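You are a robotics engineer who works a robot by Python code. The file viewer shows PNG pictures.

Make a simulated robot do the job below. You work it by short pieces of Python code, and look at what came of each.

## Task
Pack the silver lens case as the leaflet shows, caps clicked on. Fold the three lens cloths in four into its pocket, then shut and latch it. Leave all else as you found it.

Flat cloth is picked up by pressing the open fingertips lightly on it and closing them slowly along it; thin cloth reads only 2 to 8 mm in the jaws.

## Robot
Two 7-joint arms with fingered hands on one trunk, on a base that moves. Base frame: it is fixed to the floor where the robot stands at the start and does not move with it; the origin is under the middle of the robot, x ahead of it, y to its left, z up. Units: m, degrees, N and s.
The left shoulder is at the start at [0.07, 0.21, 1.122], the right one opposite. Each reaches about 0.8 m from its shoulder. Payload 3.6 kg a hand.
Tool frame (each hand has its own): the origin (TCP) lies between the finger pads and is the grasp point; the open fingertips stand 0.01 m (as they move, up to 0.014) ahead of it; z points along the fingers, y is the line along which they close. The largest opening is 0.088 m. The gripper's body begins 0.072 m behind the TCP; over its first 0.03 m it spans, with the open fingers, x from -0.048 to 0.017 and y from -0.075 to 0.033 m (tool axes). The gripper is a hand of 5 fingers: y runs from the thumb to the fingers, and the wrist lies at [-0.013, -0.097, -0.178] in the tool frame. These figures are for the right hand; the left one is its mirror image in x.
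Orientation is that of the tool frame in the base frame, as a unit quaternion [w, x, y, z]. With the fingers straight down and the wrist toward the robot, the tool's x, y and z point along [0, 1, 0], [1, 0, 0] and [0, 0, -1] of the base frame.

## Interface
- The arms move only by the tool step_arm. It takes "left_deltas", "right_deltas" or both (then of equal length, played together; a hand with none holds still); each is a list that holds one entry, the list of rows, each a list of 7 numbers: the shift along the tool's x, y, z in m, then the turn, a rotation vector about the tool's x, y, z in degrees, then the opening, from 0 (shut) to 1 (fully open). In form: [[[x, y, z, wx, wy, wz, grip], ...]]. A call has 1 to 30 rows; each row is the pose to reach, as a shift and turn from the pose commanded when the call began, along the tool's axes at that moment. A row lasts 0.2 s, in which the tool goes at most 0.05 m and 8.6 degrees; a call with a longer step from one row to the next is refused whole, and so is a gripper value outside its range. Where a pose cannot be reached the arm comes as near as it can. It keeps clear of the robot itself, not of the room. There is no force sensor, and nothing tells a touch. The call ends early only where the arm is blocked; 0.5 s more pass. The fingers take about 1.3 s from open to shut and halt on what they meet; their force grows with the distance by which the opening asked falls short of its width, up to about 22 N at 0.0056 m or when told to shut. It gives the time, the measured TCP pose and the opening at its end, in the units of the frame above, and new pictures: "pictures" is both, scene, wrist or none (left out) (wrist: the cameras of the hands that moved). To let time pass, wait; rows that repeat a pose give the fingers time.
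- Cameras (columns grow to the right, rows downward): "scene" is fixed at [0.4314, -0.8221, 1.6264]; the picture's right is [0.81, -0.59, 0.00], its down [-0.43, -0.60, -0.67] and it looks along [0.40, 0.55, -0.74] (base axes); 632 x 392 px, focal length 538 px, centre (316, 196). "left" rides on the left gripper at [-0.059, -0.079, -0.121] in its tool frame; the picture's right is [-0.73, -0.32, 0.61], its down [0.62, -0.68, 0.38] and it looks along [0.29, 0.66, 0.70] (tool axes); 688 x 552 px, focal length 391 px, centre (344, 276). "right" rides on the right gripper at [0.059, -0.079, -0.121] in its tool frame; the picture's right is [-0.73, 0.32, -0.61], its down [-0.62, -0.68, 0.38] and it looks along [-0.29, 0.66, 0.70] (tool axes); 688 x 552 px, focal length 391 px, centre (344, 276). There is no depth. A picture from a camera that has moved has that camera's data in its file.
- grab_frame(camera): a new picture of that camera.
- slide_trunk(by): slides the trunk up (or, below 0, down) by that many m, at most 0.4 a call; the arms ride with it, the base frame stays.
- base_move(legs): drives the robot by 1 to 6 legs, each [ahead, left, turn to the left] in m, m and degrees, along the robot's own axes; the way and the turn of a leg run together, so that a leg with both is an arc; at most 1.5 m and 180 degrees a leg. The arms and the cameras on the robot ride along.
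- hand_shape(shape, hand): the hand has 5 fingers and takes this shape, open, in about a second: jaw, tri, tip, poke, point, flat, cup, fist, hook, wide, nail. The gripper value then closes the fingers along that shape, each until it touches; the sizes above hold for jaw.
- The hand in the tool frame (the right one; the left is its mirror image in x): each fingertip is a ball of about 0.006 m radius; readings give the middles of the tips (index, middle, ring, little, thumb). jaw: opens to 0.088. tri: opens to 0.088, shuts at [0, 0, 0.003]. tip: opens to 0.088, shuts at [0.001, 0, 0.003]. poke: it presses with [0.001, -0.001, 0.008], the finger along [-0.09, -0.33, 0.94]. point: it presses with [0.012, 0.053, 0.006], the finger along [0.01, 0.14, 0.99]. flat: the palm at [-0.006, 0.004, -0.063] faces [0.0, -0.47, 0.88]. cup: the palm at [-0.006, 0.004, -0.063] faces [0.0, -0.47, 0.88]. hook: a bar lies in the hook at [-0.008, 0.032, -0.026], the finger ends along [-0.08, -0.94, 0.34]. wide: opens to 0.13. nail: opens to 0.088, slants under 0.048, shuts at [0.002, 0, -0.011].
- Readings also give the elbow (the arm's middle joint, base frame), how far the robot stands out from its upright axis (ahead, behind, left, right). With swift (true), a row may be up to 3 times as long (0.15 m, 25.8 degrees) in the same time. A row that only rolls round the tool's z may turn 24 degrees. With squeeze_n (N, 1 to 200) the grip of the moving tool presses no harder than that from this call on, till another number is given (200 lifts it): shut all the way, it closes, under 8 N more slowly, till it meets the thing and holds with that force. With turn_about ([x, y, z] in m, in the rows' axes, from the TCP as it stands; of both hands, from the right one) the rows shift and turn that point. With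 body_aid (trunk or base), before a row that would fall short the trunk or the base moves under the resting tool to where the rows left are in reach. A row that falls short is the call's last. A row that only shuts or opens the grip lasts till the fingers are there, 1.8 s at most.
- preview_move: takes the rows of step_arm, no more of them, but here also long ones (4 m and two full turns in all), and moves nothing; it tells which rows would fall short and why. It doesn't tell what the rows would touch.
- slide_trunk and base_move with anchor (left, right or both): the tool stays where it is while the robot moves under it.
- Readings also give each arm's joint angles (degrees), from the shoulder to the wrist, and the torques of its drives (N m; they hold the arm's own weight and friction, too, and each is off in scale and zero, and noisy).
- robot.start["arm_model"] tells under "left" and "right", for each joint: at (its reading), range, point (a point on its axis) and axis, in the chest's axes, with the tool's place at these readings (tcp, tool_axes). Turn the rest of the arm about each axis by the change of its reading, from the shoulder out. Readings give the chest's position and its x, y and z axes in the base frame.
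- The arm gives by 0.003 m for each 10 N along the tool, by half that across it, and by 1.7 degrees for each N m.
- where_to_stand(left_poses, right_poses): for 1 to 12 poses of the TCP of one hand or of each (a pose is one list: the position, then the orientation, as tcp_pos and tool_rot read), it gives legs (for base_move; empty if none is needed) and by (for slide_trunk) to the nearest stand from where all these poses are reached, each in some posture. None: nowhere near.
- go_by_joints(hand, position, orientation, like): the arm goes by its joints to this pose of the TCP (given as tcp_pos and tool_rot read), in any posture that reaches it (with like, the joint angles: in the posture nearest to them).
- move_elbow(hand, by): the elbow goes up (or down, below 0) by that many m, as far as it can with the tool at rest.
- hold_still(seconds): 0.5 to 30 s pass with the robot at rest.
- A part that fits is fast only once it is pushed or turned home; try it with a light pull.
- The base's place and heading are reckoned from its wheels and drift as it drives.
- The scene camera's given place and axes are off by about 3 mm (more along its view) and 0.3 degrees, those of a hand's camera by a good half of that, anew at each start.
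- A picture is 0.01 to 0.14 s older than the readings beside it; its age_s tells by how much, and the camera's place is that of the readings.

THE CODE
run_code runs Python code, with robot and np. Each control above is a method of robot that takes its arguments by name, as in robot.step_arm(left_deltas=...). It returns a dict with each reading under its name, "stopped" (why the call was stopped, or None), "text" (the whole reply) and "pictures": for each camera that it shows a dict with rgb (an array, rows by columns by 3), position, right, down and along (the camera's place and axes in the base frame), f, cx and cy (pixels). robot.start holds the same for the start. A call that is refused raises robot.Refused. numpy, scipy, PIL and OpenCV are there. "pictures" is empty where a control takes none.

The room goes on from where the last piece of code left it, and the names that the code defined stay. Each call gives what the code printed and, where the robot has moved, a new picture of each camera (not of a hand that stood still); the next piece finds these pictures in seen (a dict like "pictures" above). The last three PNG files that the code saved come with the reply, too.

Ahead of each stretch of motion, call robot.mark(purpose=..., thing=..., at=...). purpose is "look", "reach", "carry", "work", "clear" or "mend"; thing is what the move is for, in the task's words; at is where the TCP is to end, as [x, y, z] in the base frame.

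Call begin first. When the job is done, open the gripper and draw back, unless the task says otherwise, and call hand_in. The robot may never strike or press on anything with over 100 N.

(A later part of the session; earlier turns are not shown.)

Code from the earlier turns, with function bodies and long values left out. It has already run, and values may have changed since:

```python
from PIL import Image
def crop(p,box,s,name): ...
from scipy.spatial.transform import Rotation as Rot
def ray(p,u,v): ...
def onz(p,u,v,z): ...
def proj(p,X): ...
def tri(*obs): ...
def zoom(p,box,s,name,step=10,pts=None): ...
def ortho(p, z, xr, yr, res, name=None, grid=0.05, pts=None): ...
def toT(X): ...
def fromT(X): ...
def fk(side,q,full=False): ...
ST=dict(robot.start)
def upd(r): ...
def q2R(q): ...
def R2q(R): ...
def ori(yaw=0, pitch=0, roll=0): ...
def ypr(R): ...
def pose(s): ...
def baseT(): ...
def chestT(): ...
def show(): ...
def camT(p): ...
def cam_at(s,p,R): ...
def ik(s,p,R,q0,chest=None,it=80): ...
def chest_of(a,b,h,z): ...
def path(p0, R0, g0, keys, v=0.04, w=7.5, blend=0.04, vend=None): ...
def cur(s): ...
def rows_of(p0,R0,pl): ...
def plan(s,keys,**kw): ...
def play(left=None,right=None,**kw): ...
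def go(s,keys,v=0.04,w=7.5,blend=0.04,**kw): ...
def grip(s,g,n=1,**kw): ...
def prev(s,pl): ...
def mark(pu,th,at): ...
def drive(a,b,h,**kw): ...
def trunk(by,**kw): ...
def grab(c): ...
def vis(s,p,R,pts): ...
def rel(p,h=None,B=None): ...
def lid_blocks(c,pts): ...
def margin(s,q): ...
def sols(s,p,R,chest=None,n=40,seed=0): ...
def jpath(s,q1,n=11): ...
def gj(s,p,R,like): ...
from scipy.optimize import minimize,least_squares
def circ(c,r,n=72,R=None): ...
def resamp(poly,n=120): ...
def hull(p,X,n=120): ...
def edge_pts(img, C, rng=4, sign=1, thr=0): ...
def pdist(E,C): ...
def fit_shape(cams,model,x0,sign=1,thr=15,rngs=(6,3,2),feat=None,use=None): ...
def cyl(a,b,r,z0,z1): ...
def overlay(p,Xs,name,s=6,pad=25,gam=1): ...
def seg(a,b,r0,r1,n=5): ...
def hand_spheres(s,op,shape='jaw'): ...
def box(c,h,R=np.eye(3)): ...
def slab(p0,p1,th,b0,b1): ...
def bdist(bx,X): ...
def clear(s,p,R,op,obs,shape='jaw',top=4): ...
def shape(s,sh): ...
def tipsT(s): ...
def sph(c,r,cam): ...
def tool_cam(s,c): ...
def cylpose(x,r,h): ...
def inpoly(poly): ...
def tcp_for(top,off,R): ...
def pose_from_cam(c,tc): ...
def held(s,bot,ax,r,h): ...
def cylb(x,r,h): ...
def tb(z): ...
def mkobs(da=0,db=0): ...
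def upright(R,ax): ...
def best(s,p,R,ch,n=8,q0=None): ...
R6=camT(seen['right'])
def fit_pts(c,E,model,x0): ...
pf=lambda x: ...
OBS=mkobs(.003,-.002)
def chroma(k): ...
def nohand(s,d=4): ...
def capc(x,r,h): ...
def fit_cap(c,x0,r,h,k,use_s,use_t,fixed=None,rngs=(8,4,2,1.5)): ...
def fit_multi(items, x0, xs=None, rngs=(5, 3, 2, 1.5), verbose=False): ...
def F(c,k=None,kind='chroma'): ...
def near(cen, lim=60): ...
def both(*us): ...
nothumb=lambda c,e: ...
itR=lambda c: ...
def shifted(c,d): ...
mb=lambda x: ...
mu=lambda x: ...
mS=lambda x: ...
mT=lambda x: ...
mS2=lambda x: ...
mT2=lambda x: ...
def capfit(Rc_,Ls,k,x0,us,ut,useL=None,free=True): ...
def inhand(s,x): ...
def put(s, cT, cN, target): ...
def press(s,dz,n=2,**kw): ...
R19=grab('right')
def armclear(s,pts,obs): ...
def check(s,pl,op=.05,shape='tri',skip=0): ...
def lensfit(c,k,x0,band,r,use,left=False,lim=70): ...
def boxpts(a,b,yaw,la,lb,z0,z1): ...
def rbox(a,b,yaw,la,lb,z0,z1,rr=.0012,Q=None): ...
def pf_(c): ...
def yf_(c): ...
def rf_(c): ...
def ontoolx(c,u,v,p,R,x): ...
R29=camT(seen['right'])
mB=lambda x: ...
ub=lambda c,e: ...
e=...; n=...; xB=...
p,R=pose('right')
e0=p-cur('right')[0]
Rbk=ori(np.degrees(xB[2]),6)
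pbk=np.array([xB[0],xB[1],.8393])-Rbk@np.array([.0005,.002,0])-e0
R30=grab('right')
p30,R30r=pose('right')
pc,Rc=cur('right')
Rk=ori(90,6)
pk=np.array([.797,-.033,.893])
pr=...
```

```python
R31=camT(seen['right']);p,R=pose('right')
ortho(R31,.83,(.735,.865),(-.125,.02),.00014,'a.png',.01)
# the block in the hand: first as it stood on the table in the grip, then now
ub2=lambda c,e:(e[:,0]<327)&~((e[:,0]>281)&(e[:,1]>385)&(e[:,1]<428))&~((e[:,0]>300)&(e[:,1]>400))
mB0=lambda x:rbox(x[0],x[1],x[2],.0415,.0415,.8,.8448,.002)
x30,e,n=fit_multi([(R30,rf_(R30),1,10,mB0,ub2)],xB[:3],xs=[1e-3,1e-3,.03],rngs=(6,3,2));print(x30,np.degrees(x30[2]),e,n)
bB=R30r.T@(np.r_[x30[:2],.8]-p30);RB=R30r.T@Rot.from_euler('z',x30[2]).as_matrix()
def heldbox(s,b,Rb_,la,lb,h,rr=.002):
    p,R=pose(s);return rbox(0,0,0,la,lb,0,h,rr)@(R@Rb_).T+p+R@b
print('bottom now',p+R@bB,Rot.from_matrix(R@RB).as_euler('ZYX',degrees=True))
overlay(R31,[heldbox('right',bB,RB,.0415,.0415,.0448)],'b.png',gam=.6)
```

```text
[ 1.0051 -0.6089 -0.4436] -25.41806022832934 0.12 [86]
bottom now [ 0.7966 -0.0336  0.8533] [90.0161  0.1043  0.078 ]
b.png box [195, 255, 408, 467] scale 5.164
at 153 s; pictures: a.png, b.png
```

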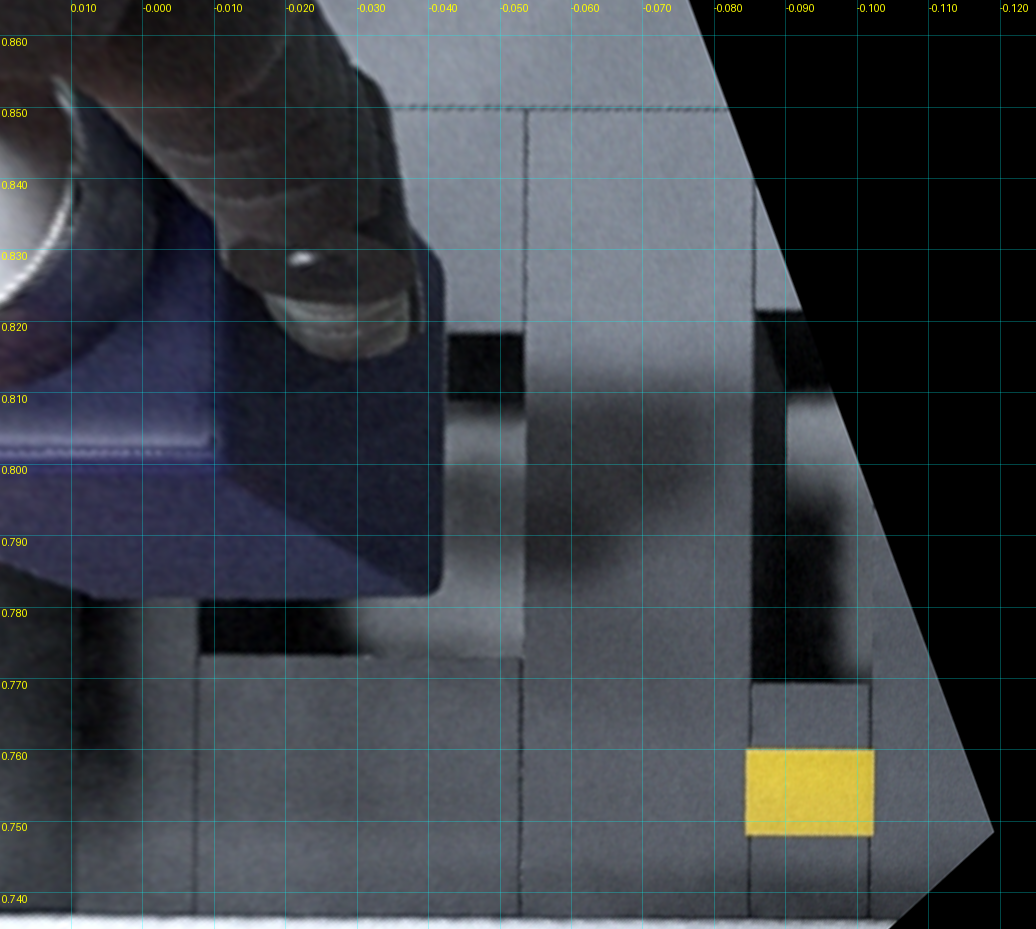

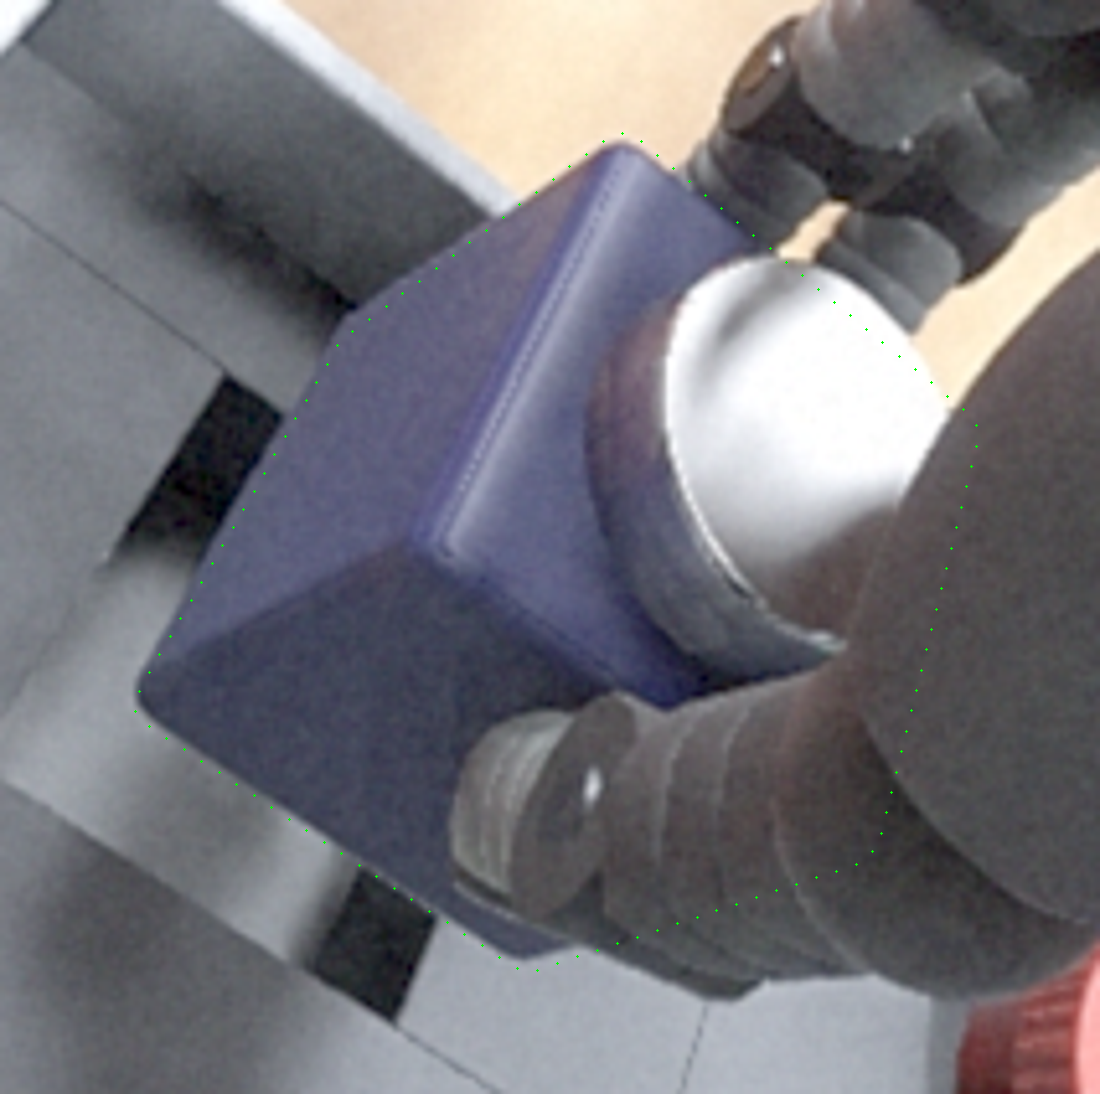

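```python
pc,Rc=cur('right');e0=p-pc
Rn=Rot.from_euler('z',-.4,degrees=True).as_matrix()@Rc
d=np.array([-.0004,.0027,0])
go('right',[(pc+d+[0,0,.837-.8533],Rn),(pc+d+[0,0,.8065-.8533],Rn)],v=.008,blend=.003)
p,R=pose('right');print('bottom',p+R@bB,'give',p-cur('right')[0]-e0,ST['right_opening'])
R32=grab('right');overlay(R32,[heldbox('right',bB,RB,.0415,.0415,.0448),boxpts(.7957,-.0306,0,.0453,.0453,.83,.83)],'b.png',gam=.6)
```

```text
right off by [-0.0002 -0.0013  0.0053]
bottom [ 0.796  -0.031   0.8122] give [-0.0002 -0.0007  0.0057] 0.0374
b.png box [195, 255, 408, 467] scale 5.164
at 155 s; pictures: scene, right, b.png
```

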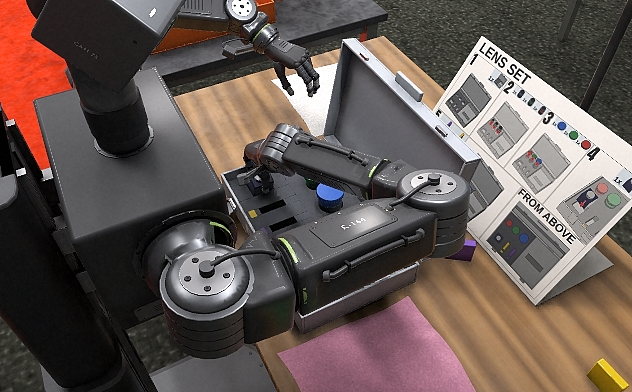

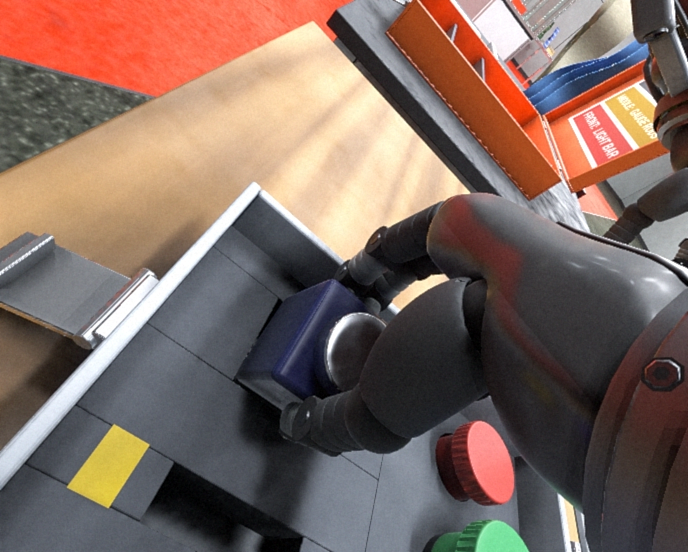

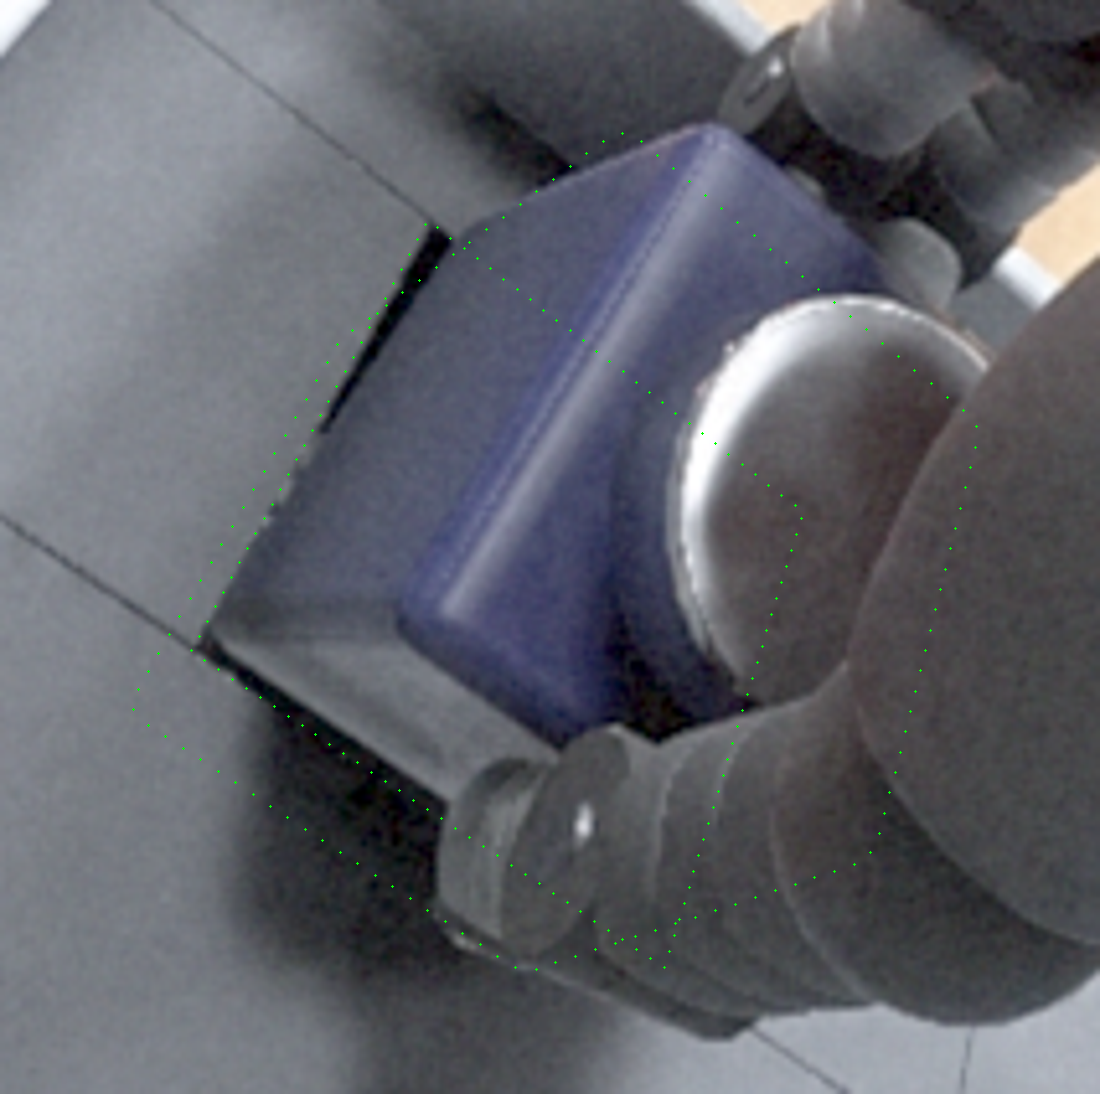

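```python
zoom(R32,(215,255,415,455),5.5,'a.png')
Sx=grab('scene');zoom(Sx,(220,140,310,220),11,'b.png')
Lx=grab('left');Image.fromarray(Lx['rgb']).save('c.png')
print(ST['right_fingertips'],ypr(pose('right')[1]))
```

```text
[[0.0065, 0.0206, 0.0032], [-0.0073, 0.0207, 0.002], [-0.0214, -0.0041, -0.0548], [-0.0305, -0.0053, -0.059], [-0.0004, -0.0307, 0.0014]] [89.6355  6.5483  0.0335]
at 155 s; pictures: a.png, b.png, c.png
```

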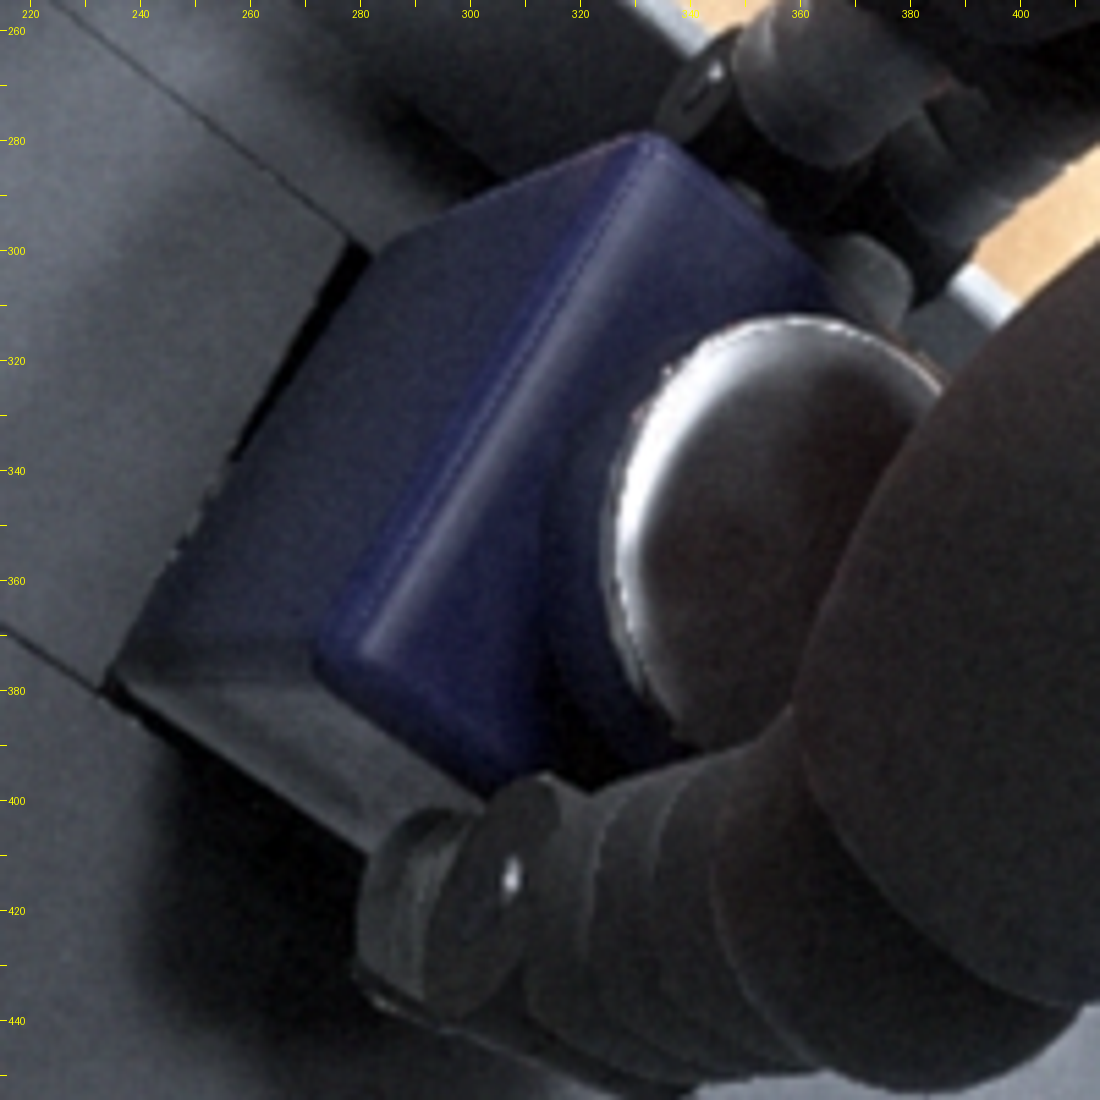

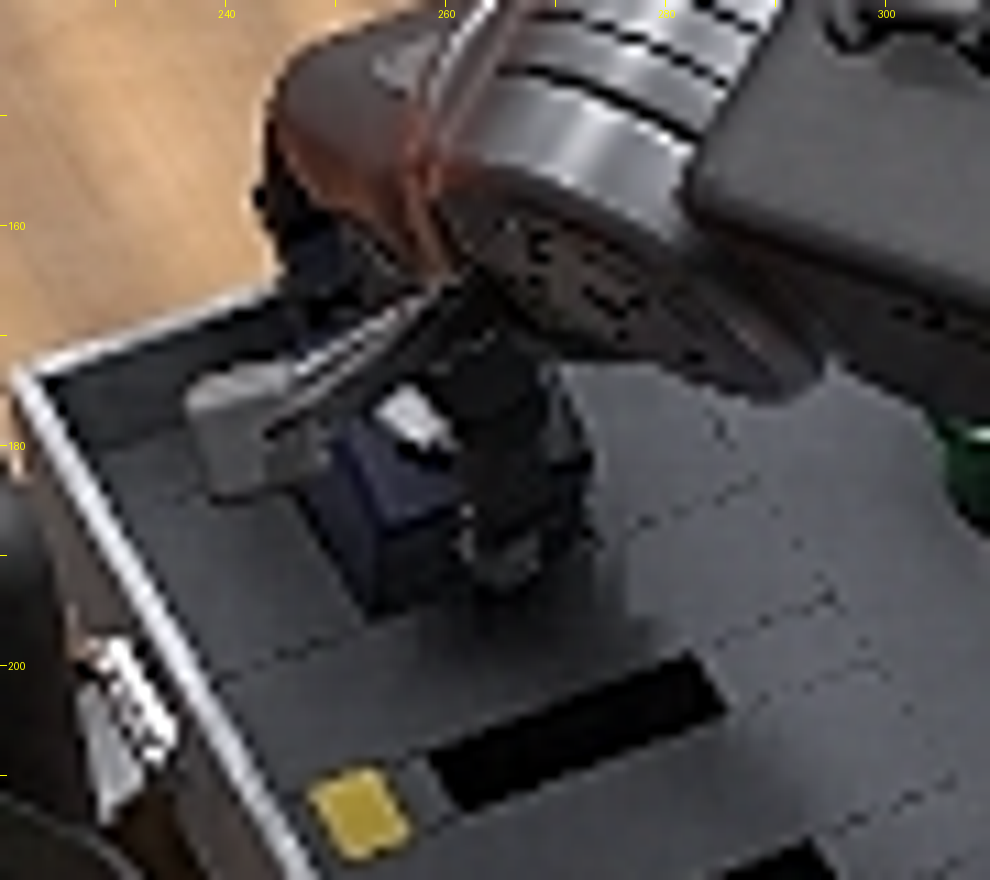

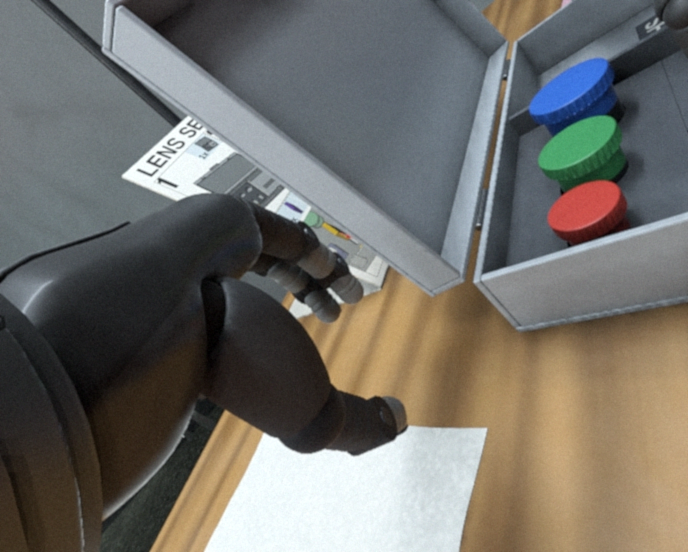

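```python
def Z(pts,box=(215,255),s=5.5): return np.array(pts,float)/s+box-.5
def ldist(E,a,b):
    d=(b-a)/np.linalg.norm(b-a);return (E-a)@np.array([-d[1],d[0]])
W=.0415;H=.0448
def blk(x):
    Q=Rot.from_euler('ZYX',x[3:6]).as_matrix();f=lambda u,v,w:np.array(x[:3])+Q@np.array([u*W/2,v*W/2,w*H]);return f,Q
eAC=Z([(620,137),(500,190),(410,232)]);eAL=Z([(690,158),(760,222),(825,290)]);eAB=Z([(610,180),(470,400),(335,615)]);eBR=Z([(345,690),(410,740),(480,795)]);eBD=Z([(290,662),(200,666),(130,668)]);eCD=Z([(360,275),(300,355),(240,440)])
eK=Z([(800,314),(720,333),(650,395),(612,500),(612,610),(650,705),(880,335),(935,380)])
def res(x):
    f,Q=blk(x);P_=lambda *a:proj(R32,f(*a));k=.97
    return np.r_[ldist(eAC,P_(-k,k,1),P_(-k,k,0)),ldist(eAL,P_(-1,k,.99),P_(1,k,.99)),ldist(eAB,P_(-1,1,.97),P_(-1,-1,.97)),ldist(eBR,P_(-1,-1,.97),P_(1,-1,.97)),ldist(eBD,P_(-k,-k,1),P_(-k,-k,0))*.5,ldist(eCD,P_(-k,1,.01),P_(-k,-1,.01)),pdist(eK,hull(R32,circ(f(0,0,1+x[6]/H),.0143,R=Q),200))]
r=least_squares(res,[.796,-.025,.82,0,0,.3,.0085],x_scale=[1e-3]*3+[.03]*3+[1e-3]);x=r.x;print(x,np.degrees(x[3:6]),np.abs(r.fun).max())
f,Q=blk(x)
for nm,a in (('bottom front-left',(-1,1,0)),('bottom front-right',(-1,-1,0)),('bottom back-left',(1,1,0)),('bottom back-right',(1,-1,0)),('top front-left',(-1,1,1)),('top front-right',(-1,-1,1))): print(nm,f(*a))
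print(tipsT('right')[[0,1,4]])
overlay(R32,[np.array([f(u,v,w) for u in (-1,1) for v in (-1,1) for w in (0,1)]),np.array([f(u,v,1) for u in (-1,1) for v in (-1,1)]),circ(f(0,0,1+x[6]/H),.0143,R=Q)],'a.png',gam=.6)
ortho(R32,.83,(.735,.865),(-.125,.02),.00014,'b.png',.01)
```

```text
[ 0.7952 -0.0271  0.8241 -0.0094  0.0169  0.3195  0.0083] [-0.5386  0.9701 18.3032] 1.7601314218044128
bottom front-left [ 0.7748 -0.0072  0.831 ]
bottom front-right [ 0.7742 -0.0466  0.818 ]
bottom back-left [ 0.8163 -0.0076  0.8303]
bottom back-right [ 0.8157 -0.047   0.8173]
top front-left [ 0.7753 -0.0213  0.8735]
top front-right [ 0.7748 -0.0607  0.8605]
[[ 0.79   -0.0107  0.8507]
 [ 0.8038 -0.0108  0.8519]
 [ 0.7966 -0.0619  0.8466]]
a.png box [203, 249, 434, 468] scale 4.762
at 155 s; pictures: a.png, b.png
```

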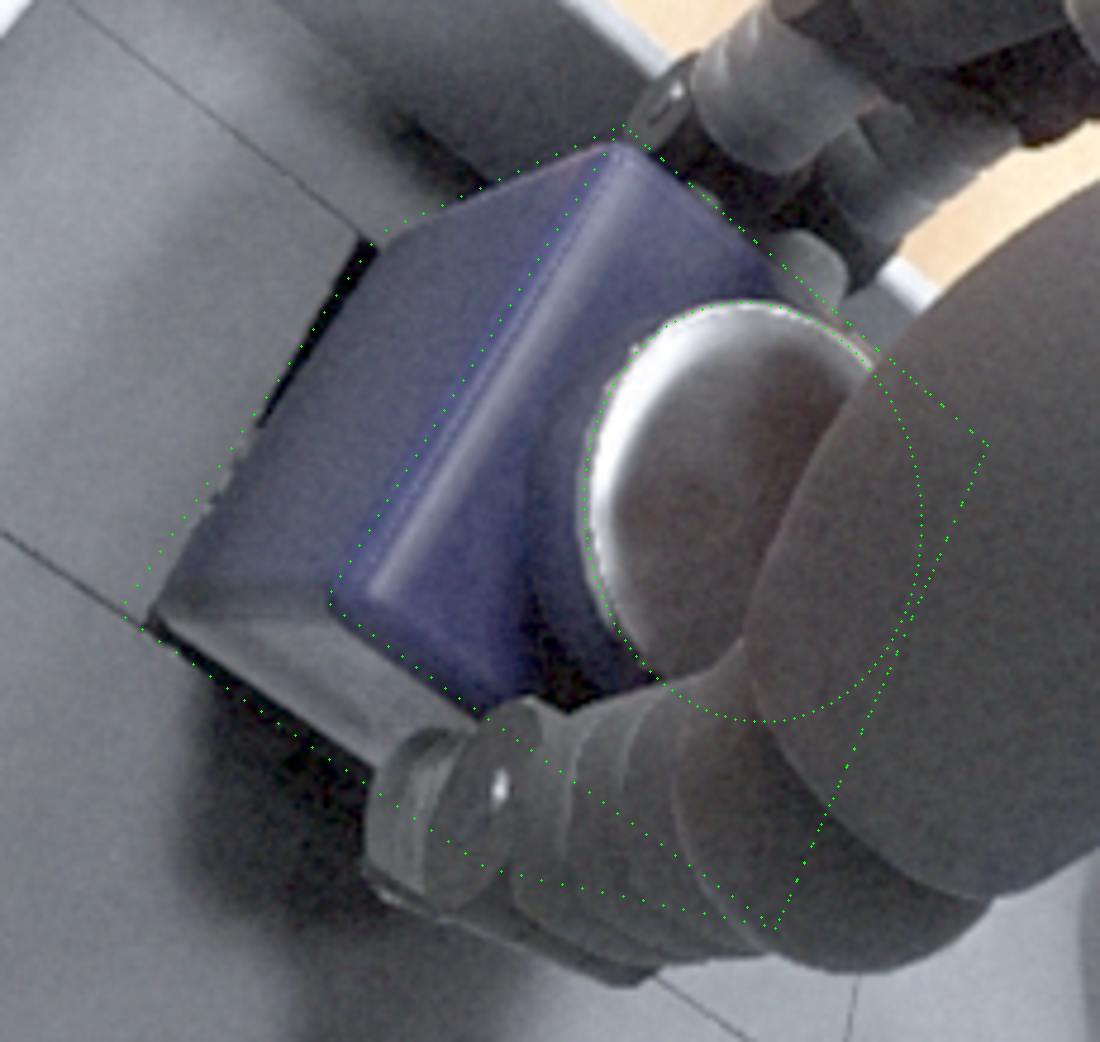

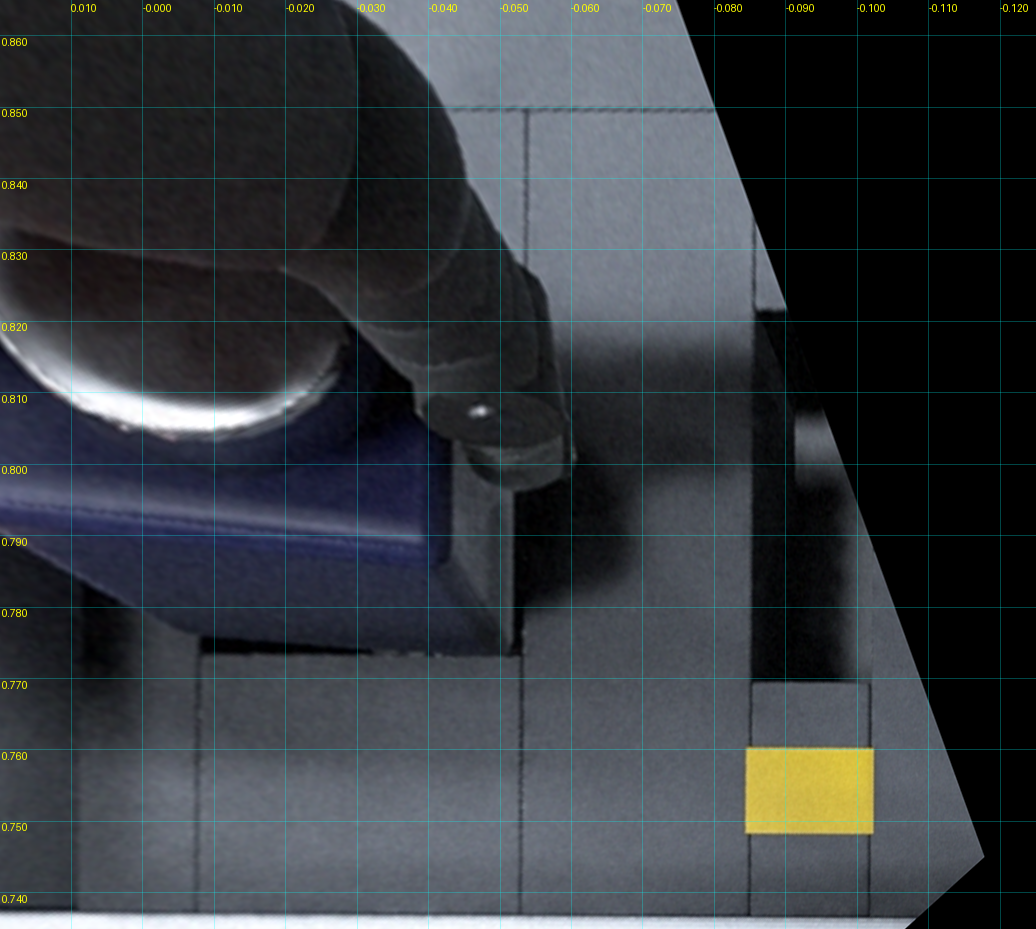

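```python
p,R=pose('right');pc,Rc=cur('right')
bB=R.T@(x[:3]-p);RB=R.T@Q;xq=x.copy()
mark('mend','block with the silver knob',[.796,-.031,.85])
P1=p-e0+[0,0,.004]
Q1=Rot.from_euler('x',-12,degrees=True).as_matrix();Rn=Q1@Rc
edge=np.array([0,W/2,0]);eT=bB+RB@edge
P2=np.array([.7958,-.0115,.8355])-Q1@R@eT-e0
print(P1,P2,ypr(Rn),clear('right',P2,Rn,.04,OBS,'tri',2))
go('right',[(P1,Rc),(P2,Rn)],v=.006,w=3,blend=.002);show()
R33=grab('right');p,R=pose('right')
zoom(R33,(215,255,415,455),5.5,'a.png',pts=[p+R@(bB+RB@np.array([u*W/2,v*W/2,w*H])) for u in (-1,1) for v in (-1,1) for w in (0,1)])
print(ST['right_fingertips'])
```

```text
[ 0.7964 -0.031   0.8559] [ 0.7967 -0.0302  0.8613] [89.6    -5.9997 -0.0836] [(0.0072, 'fingers', 'caseL'), (0.0191, 'fingers', 'foam')]
left [0.9609 0.1006 0.9203] ypr [-58.6  22.1   0.1] open 0.0438 tri q [119.5, 92.1, -131.8, 108.5, 141.2, -42.8, -72.0] elb [0.607 0.296 1.11 ]
right [ 0.7967 -0.031   0.8608] ypr [89.6 -5.9  0. ] open 0.0351 tri q [89.1, -3.6, -102.8, 108.9, 69.3, -50.3, 30.4] elb [ 0.891 -0.384  1.111]
base [ 0.5212 -0.2196 -0.05  ] chest z 1.1218 t 157.7 stopped None
[[0.0082, 0.0233, 0.0041], [-0.0075, 0.0232, 0.003], [-0.0214, -0.0041, -0.0548], [-0.0305, -0.0053, -0.059], [-0.0001, -0.0282, 0.0026]]
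at 158 s; pictures: scene, right, a.png
```

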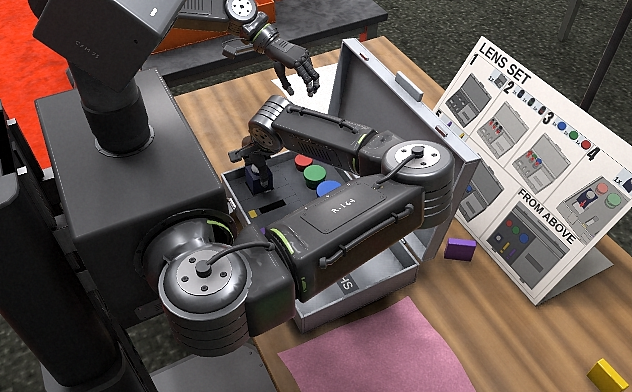

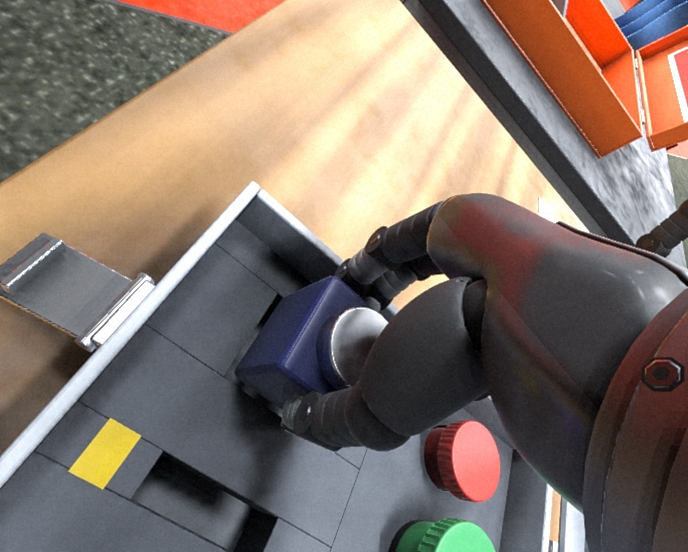

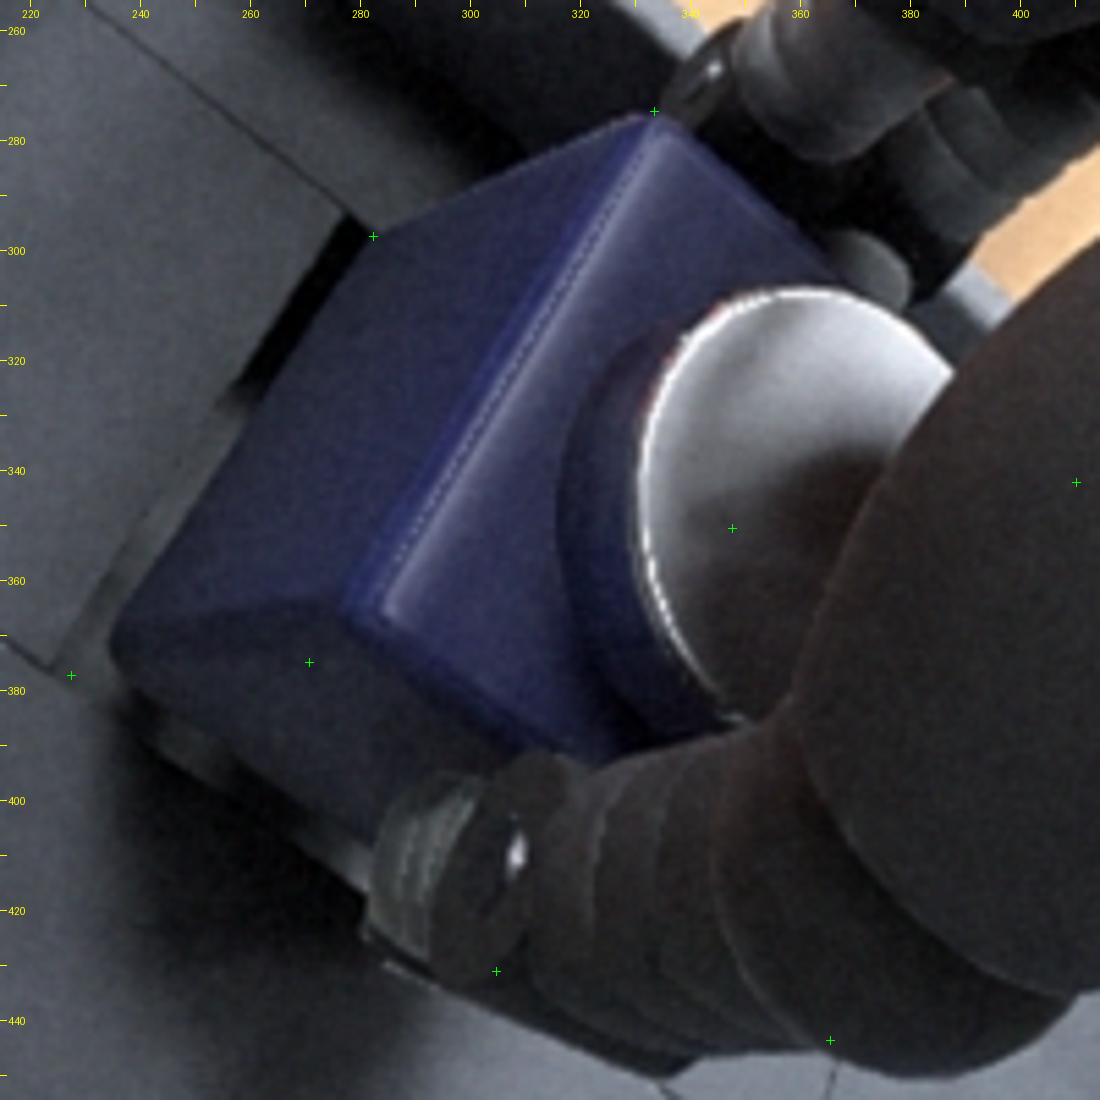

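```python
mB=lambda x:rbox(x[0],x[1],x[2],x[3],x[4],.8,x[5],.002)
for c,u,x0 in ((R29,ub,[1.0072,-.6098,-.44,.0417,.0417,.8446]),(R6,None,[1.010,-.6085,-.44,.0417,.0417,.8446]),(R19,None,None)):
    if x0 is None: continue
    x,e,n=fit_multi([(c,rf_(c),1,12,mB,u)],x0,xs=[1e-3,1e-3,.03,1e-3,1e-3,1e-3],rngs=(3,2));print(x,e,n)
mK=lambda x:circ([x[0],x[1],x[6]],x[7])
def fitblock(c,x0,W,H,use,kn_use,rngs=(6,3,2)):
    mS=lambda x:rbox(0,0,0,W,W,0,H,.002)@Rot.from_euler('ZYX',x[3:6]).as_matrix().T+x[:3]
    return mS
eAC=Z([(620,117),(500,170),(400,222)]);eAL=Z([(690,140),(760,205),(830,272)]);eAB=Z([(605,165),(470,390),(365,570)]);eBR=Z([(385,655),(450,705),(510,748)]);eCD=Z([(350,272),(240,435),(135,595)]);eDR=Z([(140,690),(250,765),(360,840)]);eBD=Z([(310,600),(160,632)])
eK=Z([(800,286),(730,302),(668,365),(640,450),(642,560),(680,660),(725,715),(880,305),(945,362)])
for W,H in ((.0415,.0448),(.0425,.0448),(.0435,.046)):
    def res(x):
        f,Q=blk(x);P_=lambda *a:proj(R33,f(*a));k=.97
        return np.r_[ldist(eAC,P_(-k,k,1),P_(-k,k,0)),ldist(eAL,P_(-1,k,.99),P_(1,k,.99)),ldist(eAB,P_(-1,1,.97),P_(-1,-1,.97))*.5,ldist(eBR,P_(-1,-1,.97),P_(1,-1,.97))*.5,ldist(eBD,P_(-k,-k,1),P_(-k,-k,0))*.5,ldist(eCD,P_(-.99,1,.02),P_(-.99,-1,.02)),ldist(eDR,P_(-1,-.99,.02),P_(1,-.99,.02)),pdist(eK,hull(R33,circ(f(0,0,1+x[6]/H),x[7],R=Q),200))]
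    r=least_squares(res,[.796,-.03,.835,0,0,0,.0085,.0143],x_scale=[1e-3]*3+[.03]*3+[1e-3]*2);x=r.x;f,Q=blk(x)
    print(W,x,np.degrees(x[3:6]),np.abs(r.fun).max(),'\n   left edge',f(0,1,0),'right edge',f(0,-1,0),'front',f(-1,0,0),'back',f(1,0,0))
print(tipsT('right')[[0,1,4]])
ortho(R33,.83,(.735,.865),(-.125,.02),.00014,'b.png',.01)
```

```text
[ 1.0072 -0.6098 -0.4407  0.0416  0.0417  0.8447] 0.08 [112]
[ 1.0096 -0.6084 -0.4371  0.0414  0.0417  0.846 ] 0.07 [127]
0.0415 [ 0.7959 -0.0298  0.8293 -0.0089  0.026   0.0696  0.0094  0.0144] [-0.5125  1.4871  3.9898] 1.7390327923422366 
   left edge [ 0.7961 -0.0091  0.8308] right edge [ 0.7957 -0.0505  0.8279] front [ 0.7752 -0.0296  0.8299] back [ 0.8167 -0.03    0.8288]
0.0425 [ 0.7971 -0.0286  0.8267 -0.0102  0.031   0.0648  0.0096  0.0147] [-0.5852  1.7769  3.7139] 1.713207711790203 
   left edge [ 0.7973 -0.0074  0.8281] right edge [ 0.7968 -0.0498  0.8253] front [ 0.7758 -0.0284  0.8274] back [ 0.8183 -0.0288  0.8261]
0.0435 [ 0.7985 -0.027   0.8227 -0.01    0.0303  0.0655  0.0098  0.0151] [-0.5752  1.7382  3.7509] 1.7167493455021092 
   left edge [ 0.7987 -0.0053  0.8242] right edge [ 0.7982 -0.0487  0.8213] front [ 0.7767 -0.0268  0.8234] back [ 0.8202 -0.0272  0.8221]
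[[ 0.7886 -0.0082  0.8543]
 [ 0.8043 -0.0083  0.8554]
 [ 0.7966 -0.0593  0.8611]]
at 158 s; pictures: b.png
```

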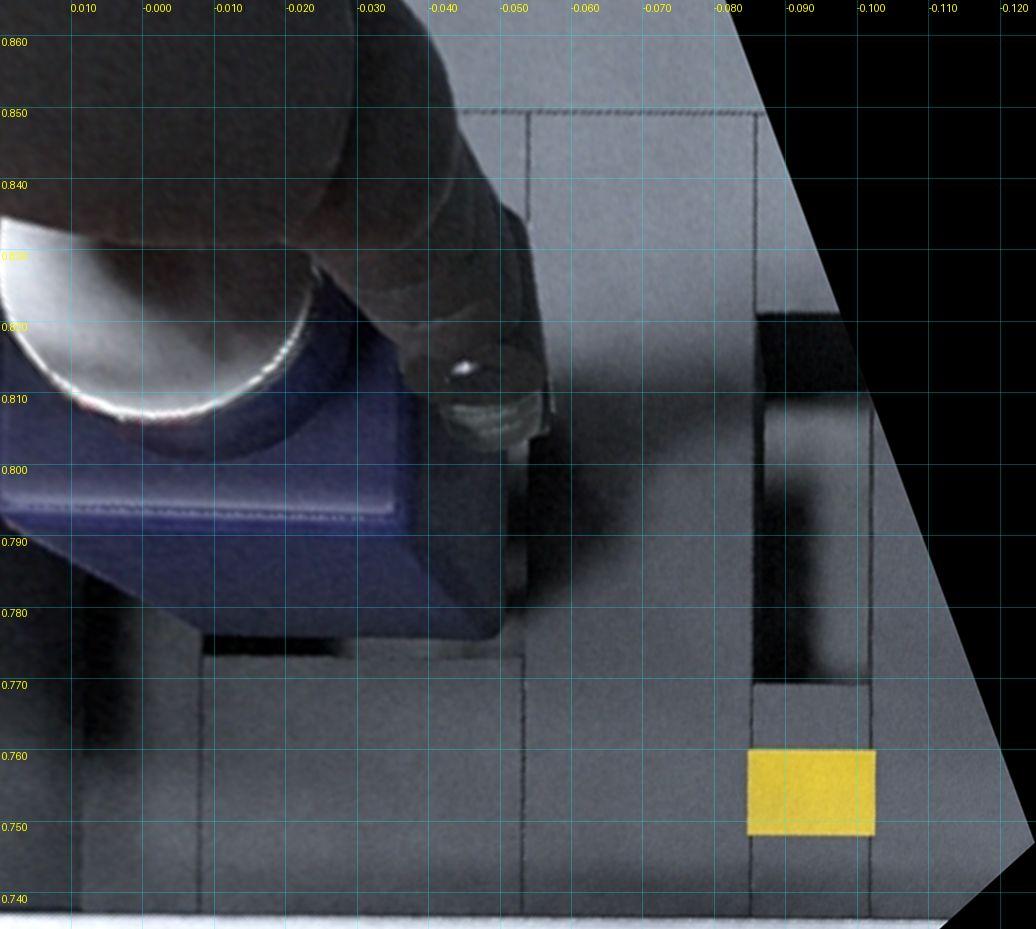

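```python
W,H=.0415,.0448
pc,Rc=cur('right');p,R=pose('right');e0=p-pc
go('right',[(pc+[-.0002,-.0013,0],),(pc+[-.0002,-.0013,-.007],)],v=.003,blend=.0005)
p,R=pose('right');print('give',p-cur('right')[0]-e0,ST['right_opening'],ST['right_fingertips'])
R34=grab('right');zoom(R34,(215,255,415,455),5.5,'a.png');ortho(R34,.83,(.735,.865),(-.125,.02),.00014,'b.png',.01);
```

```text
give [ 0.0002 -0.0001  0.0021] 0.0348 [[0.0072, 0.0231, 0.0036], [-0.0074, 0.0219, 0.003], [-0.0214, -0.0041, -0.0548], [-0.0305, -0.0053, -0.059], [0.0001, -0.0289, 0.0028]]
at 159 s; pictures: scene, right, a.png, b.png
```

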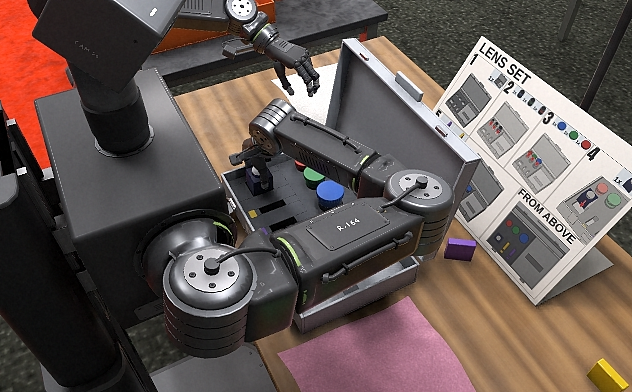

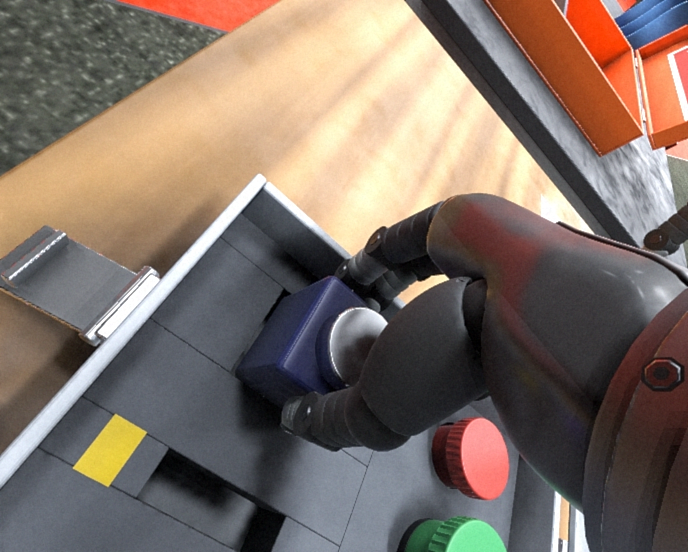

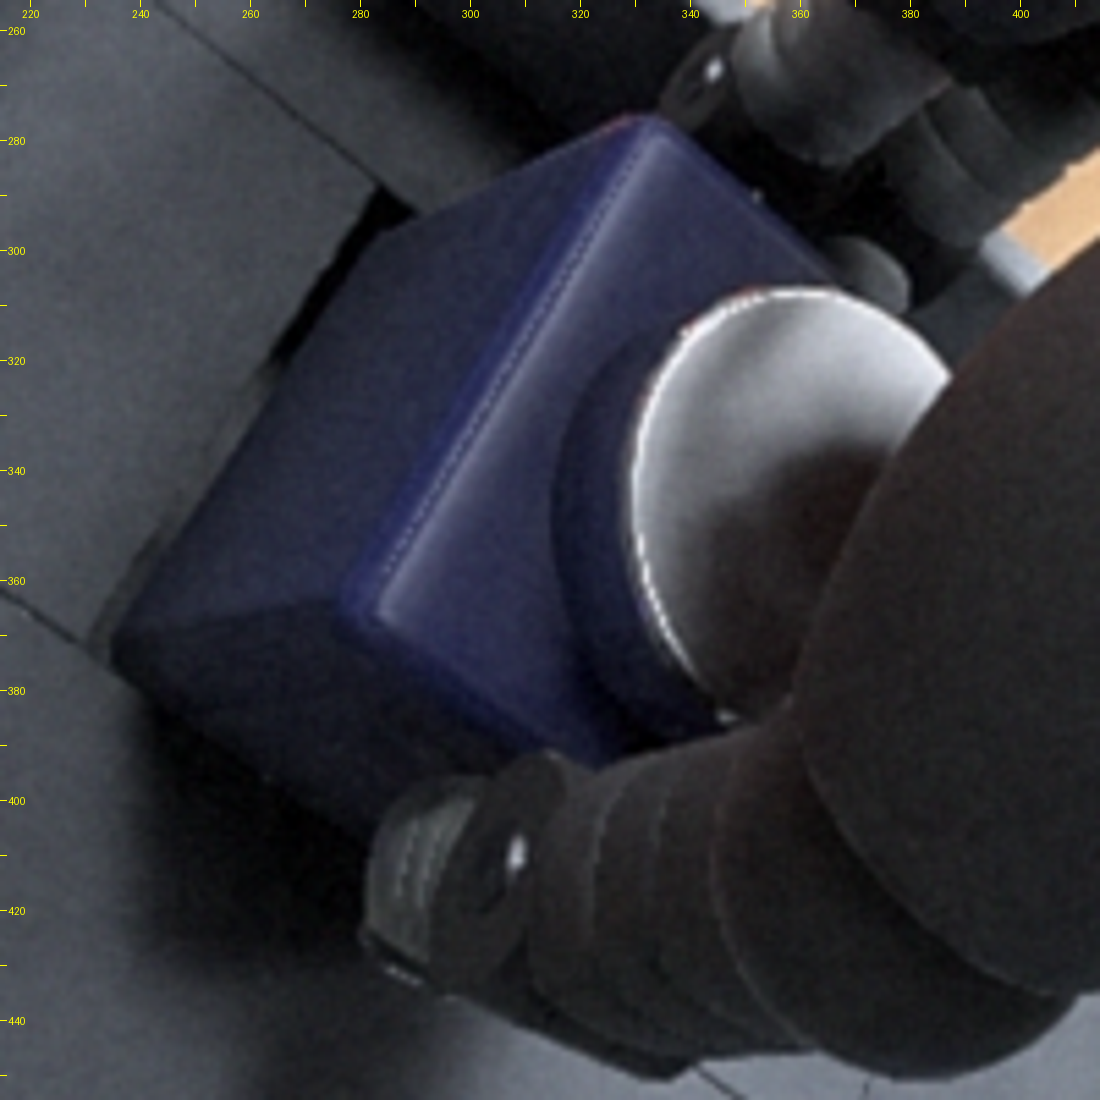

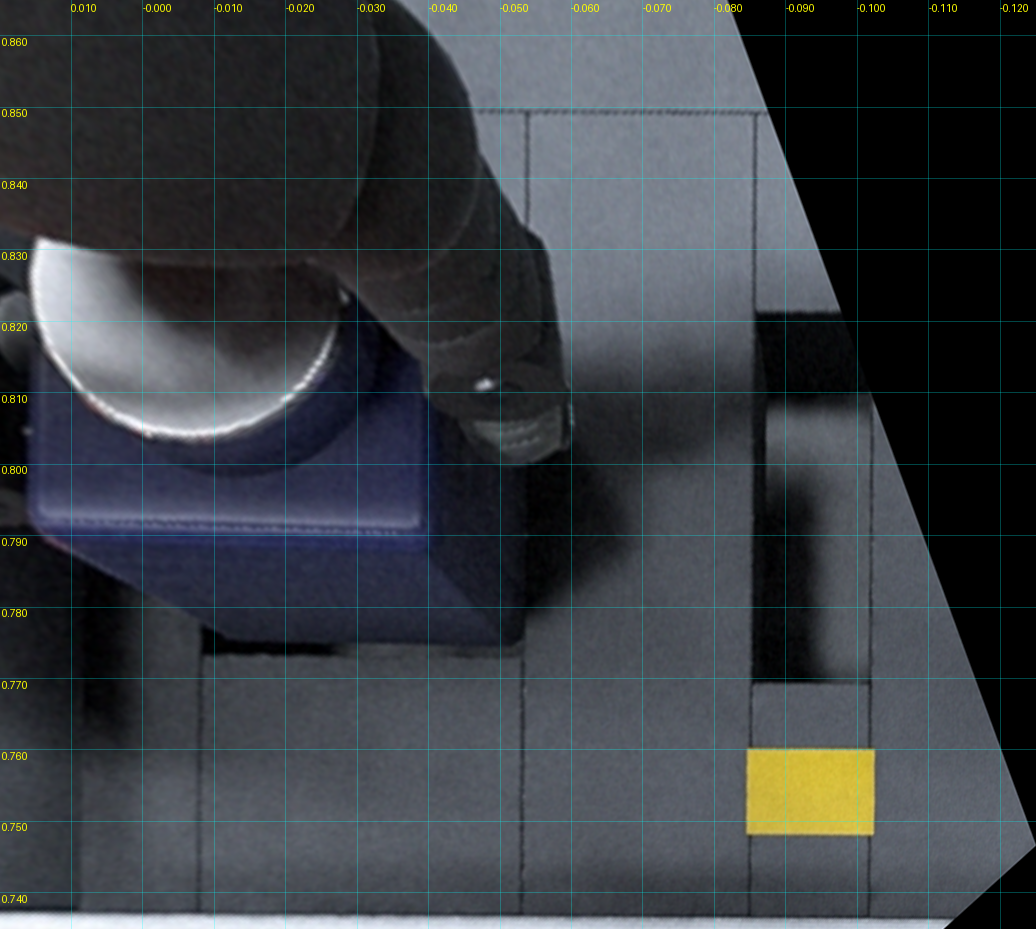

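```python
pc,Rc=cur('right')
go('right',[(pc+[0,.0003,.003],),(pc+[.0002,.0019,.003],),(pc+[.0002,.0019,-.005],)],v=.003,blend=.0005)
p,R=pose('right');print(p,'give',p-cur('right')[0]-e0,ST['right_opening'],ST['right_fingertips'])
R35=grab('right');zoom(R35,(215,255,415,455),5.5,'a.png');ortho(R35,.83,(.735,.865),(-.125,.02),.00014,'b.png',.01);
```

```text
right off by [ 0.0001 -0.0019  0.0049]
[ 0.7968 -0.0315  0.8542] give [ 0.0001 -0.0011  0.0054] 0.0342 [[0.0066, 0.022, 0.0047], [-0.0068, 0.0211, 0.0033], [-0.0214, -0.0041, -0.0548], [-0.0305, -0.0053, -0.059], [0.0001, -0.0301, 0.0028]]
at 160 s; pictures: scene, a.png, b.png
```

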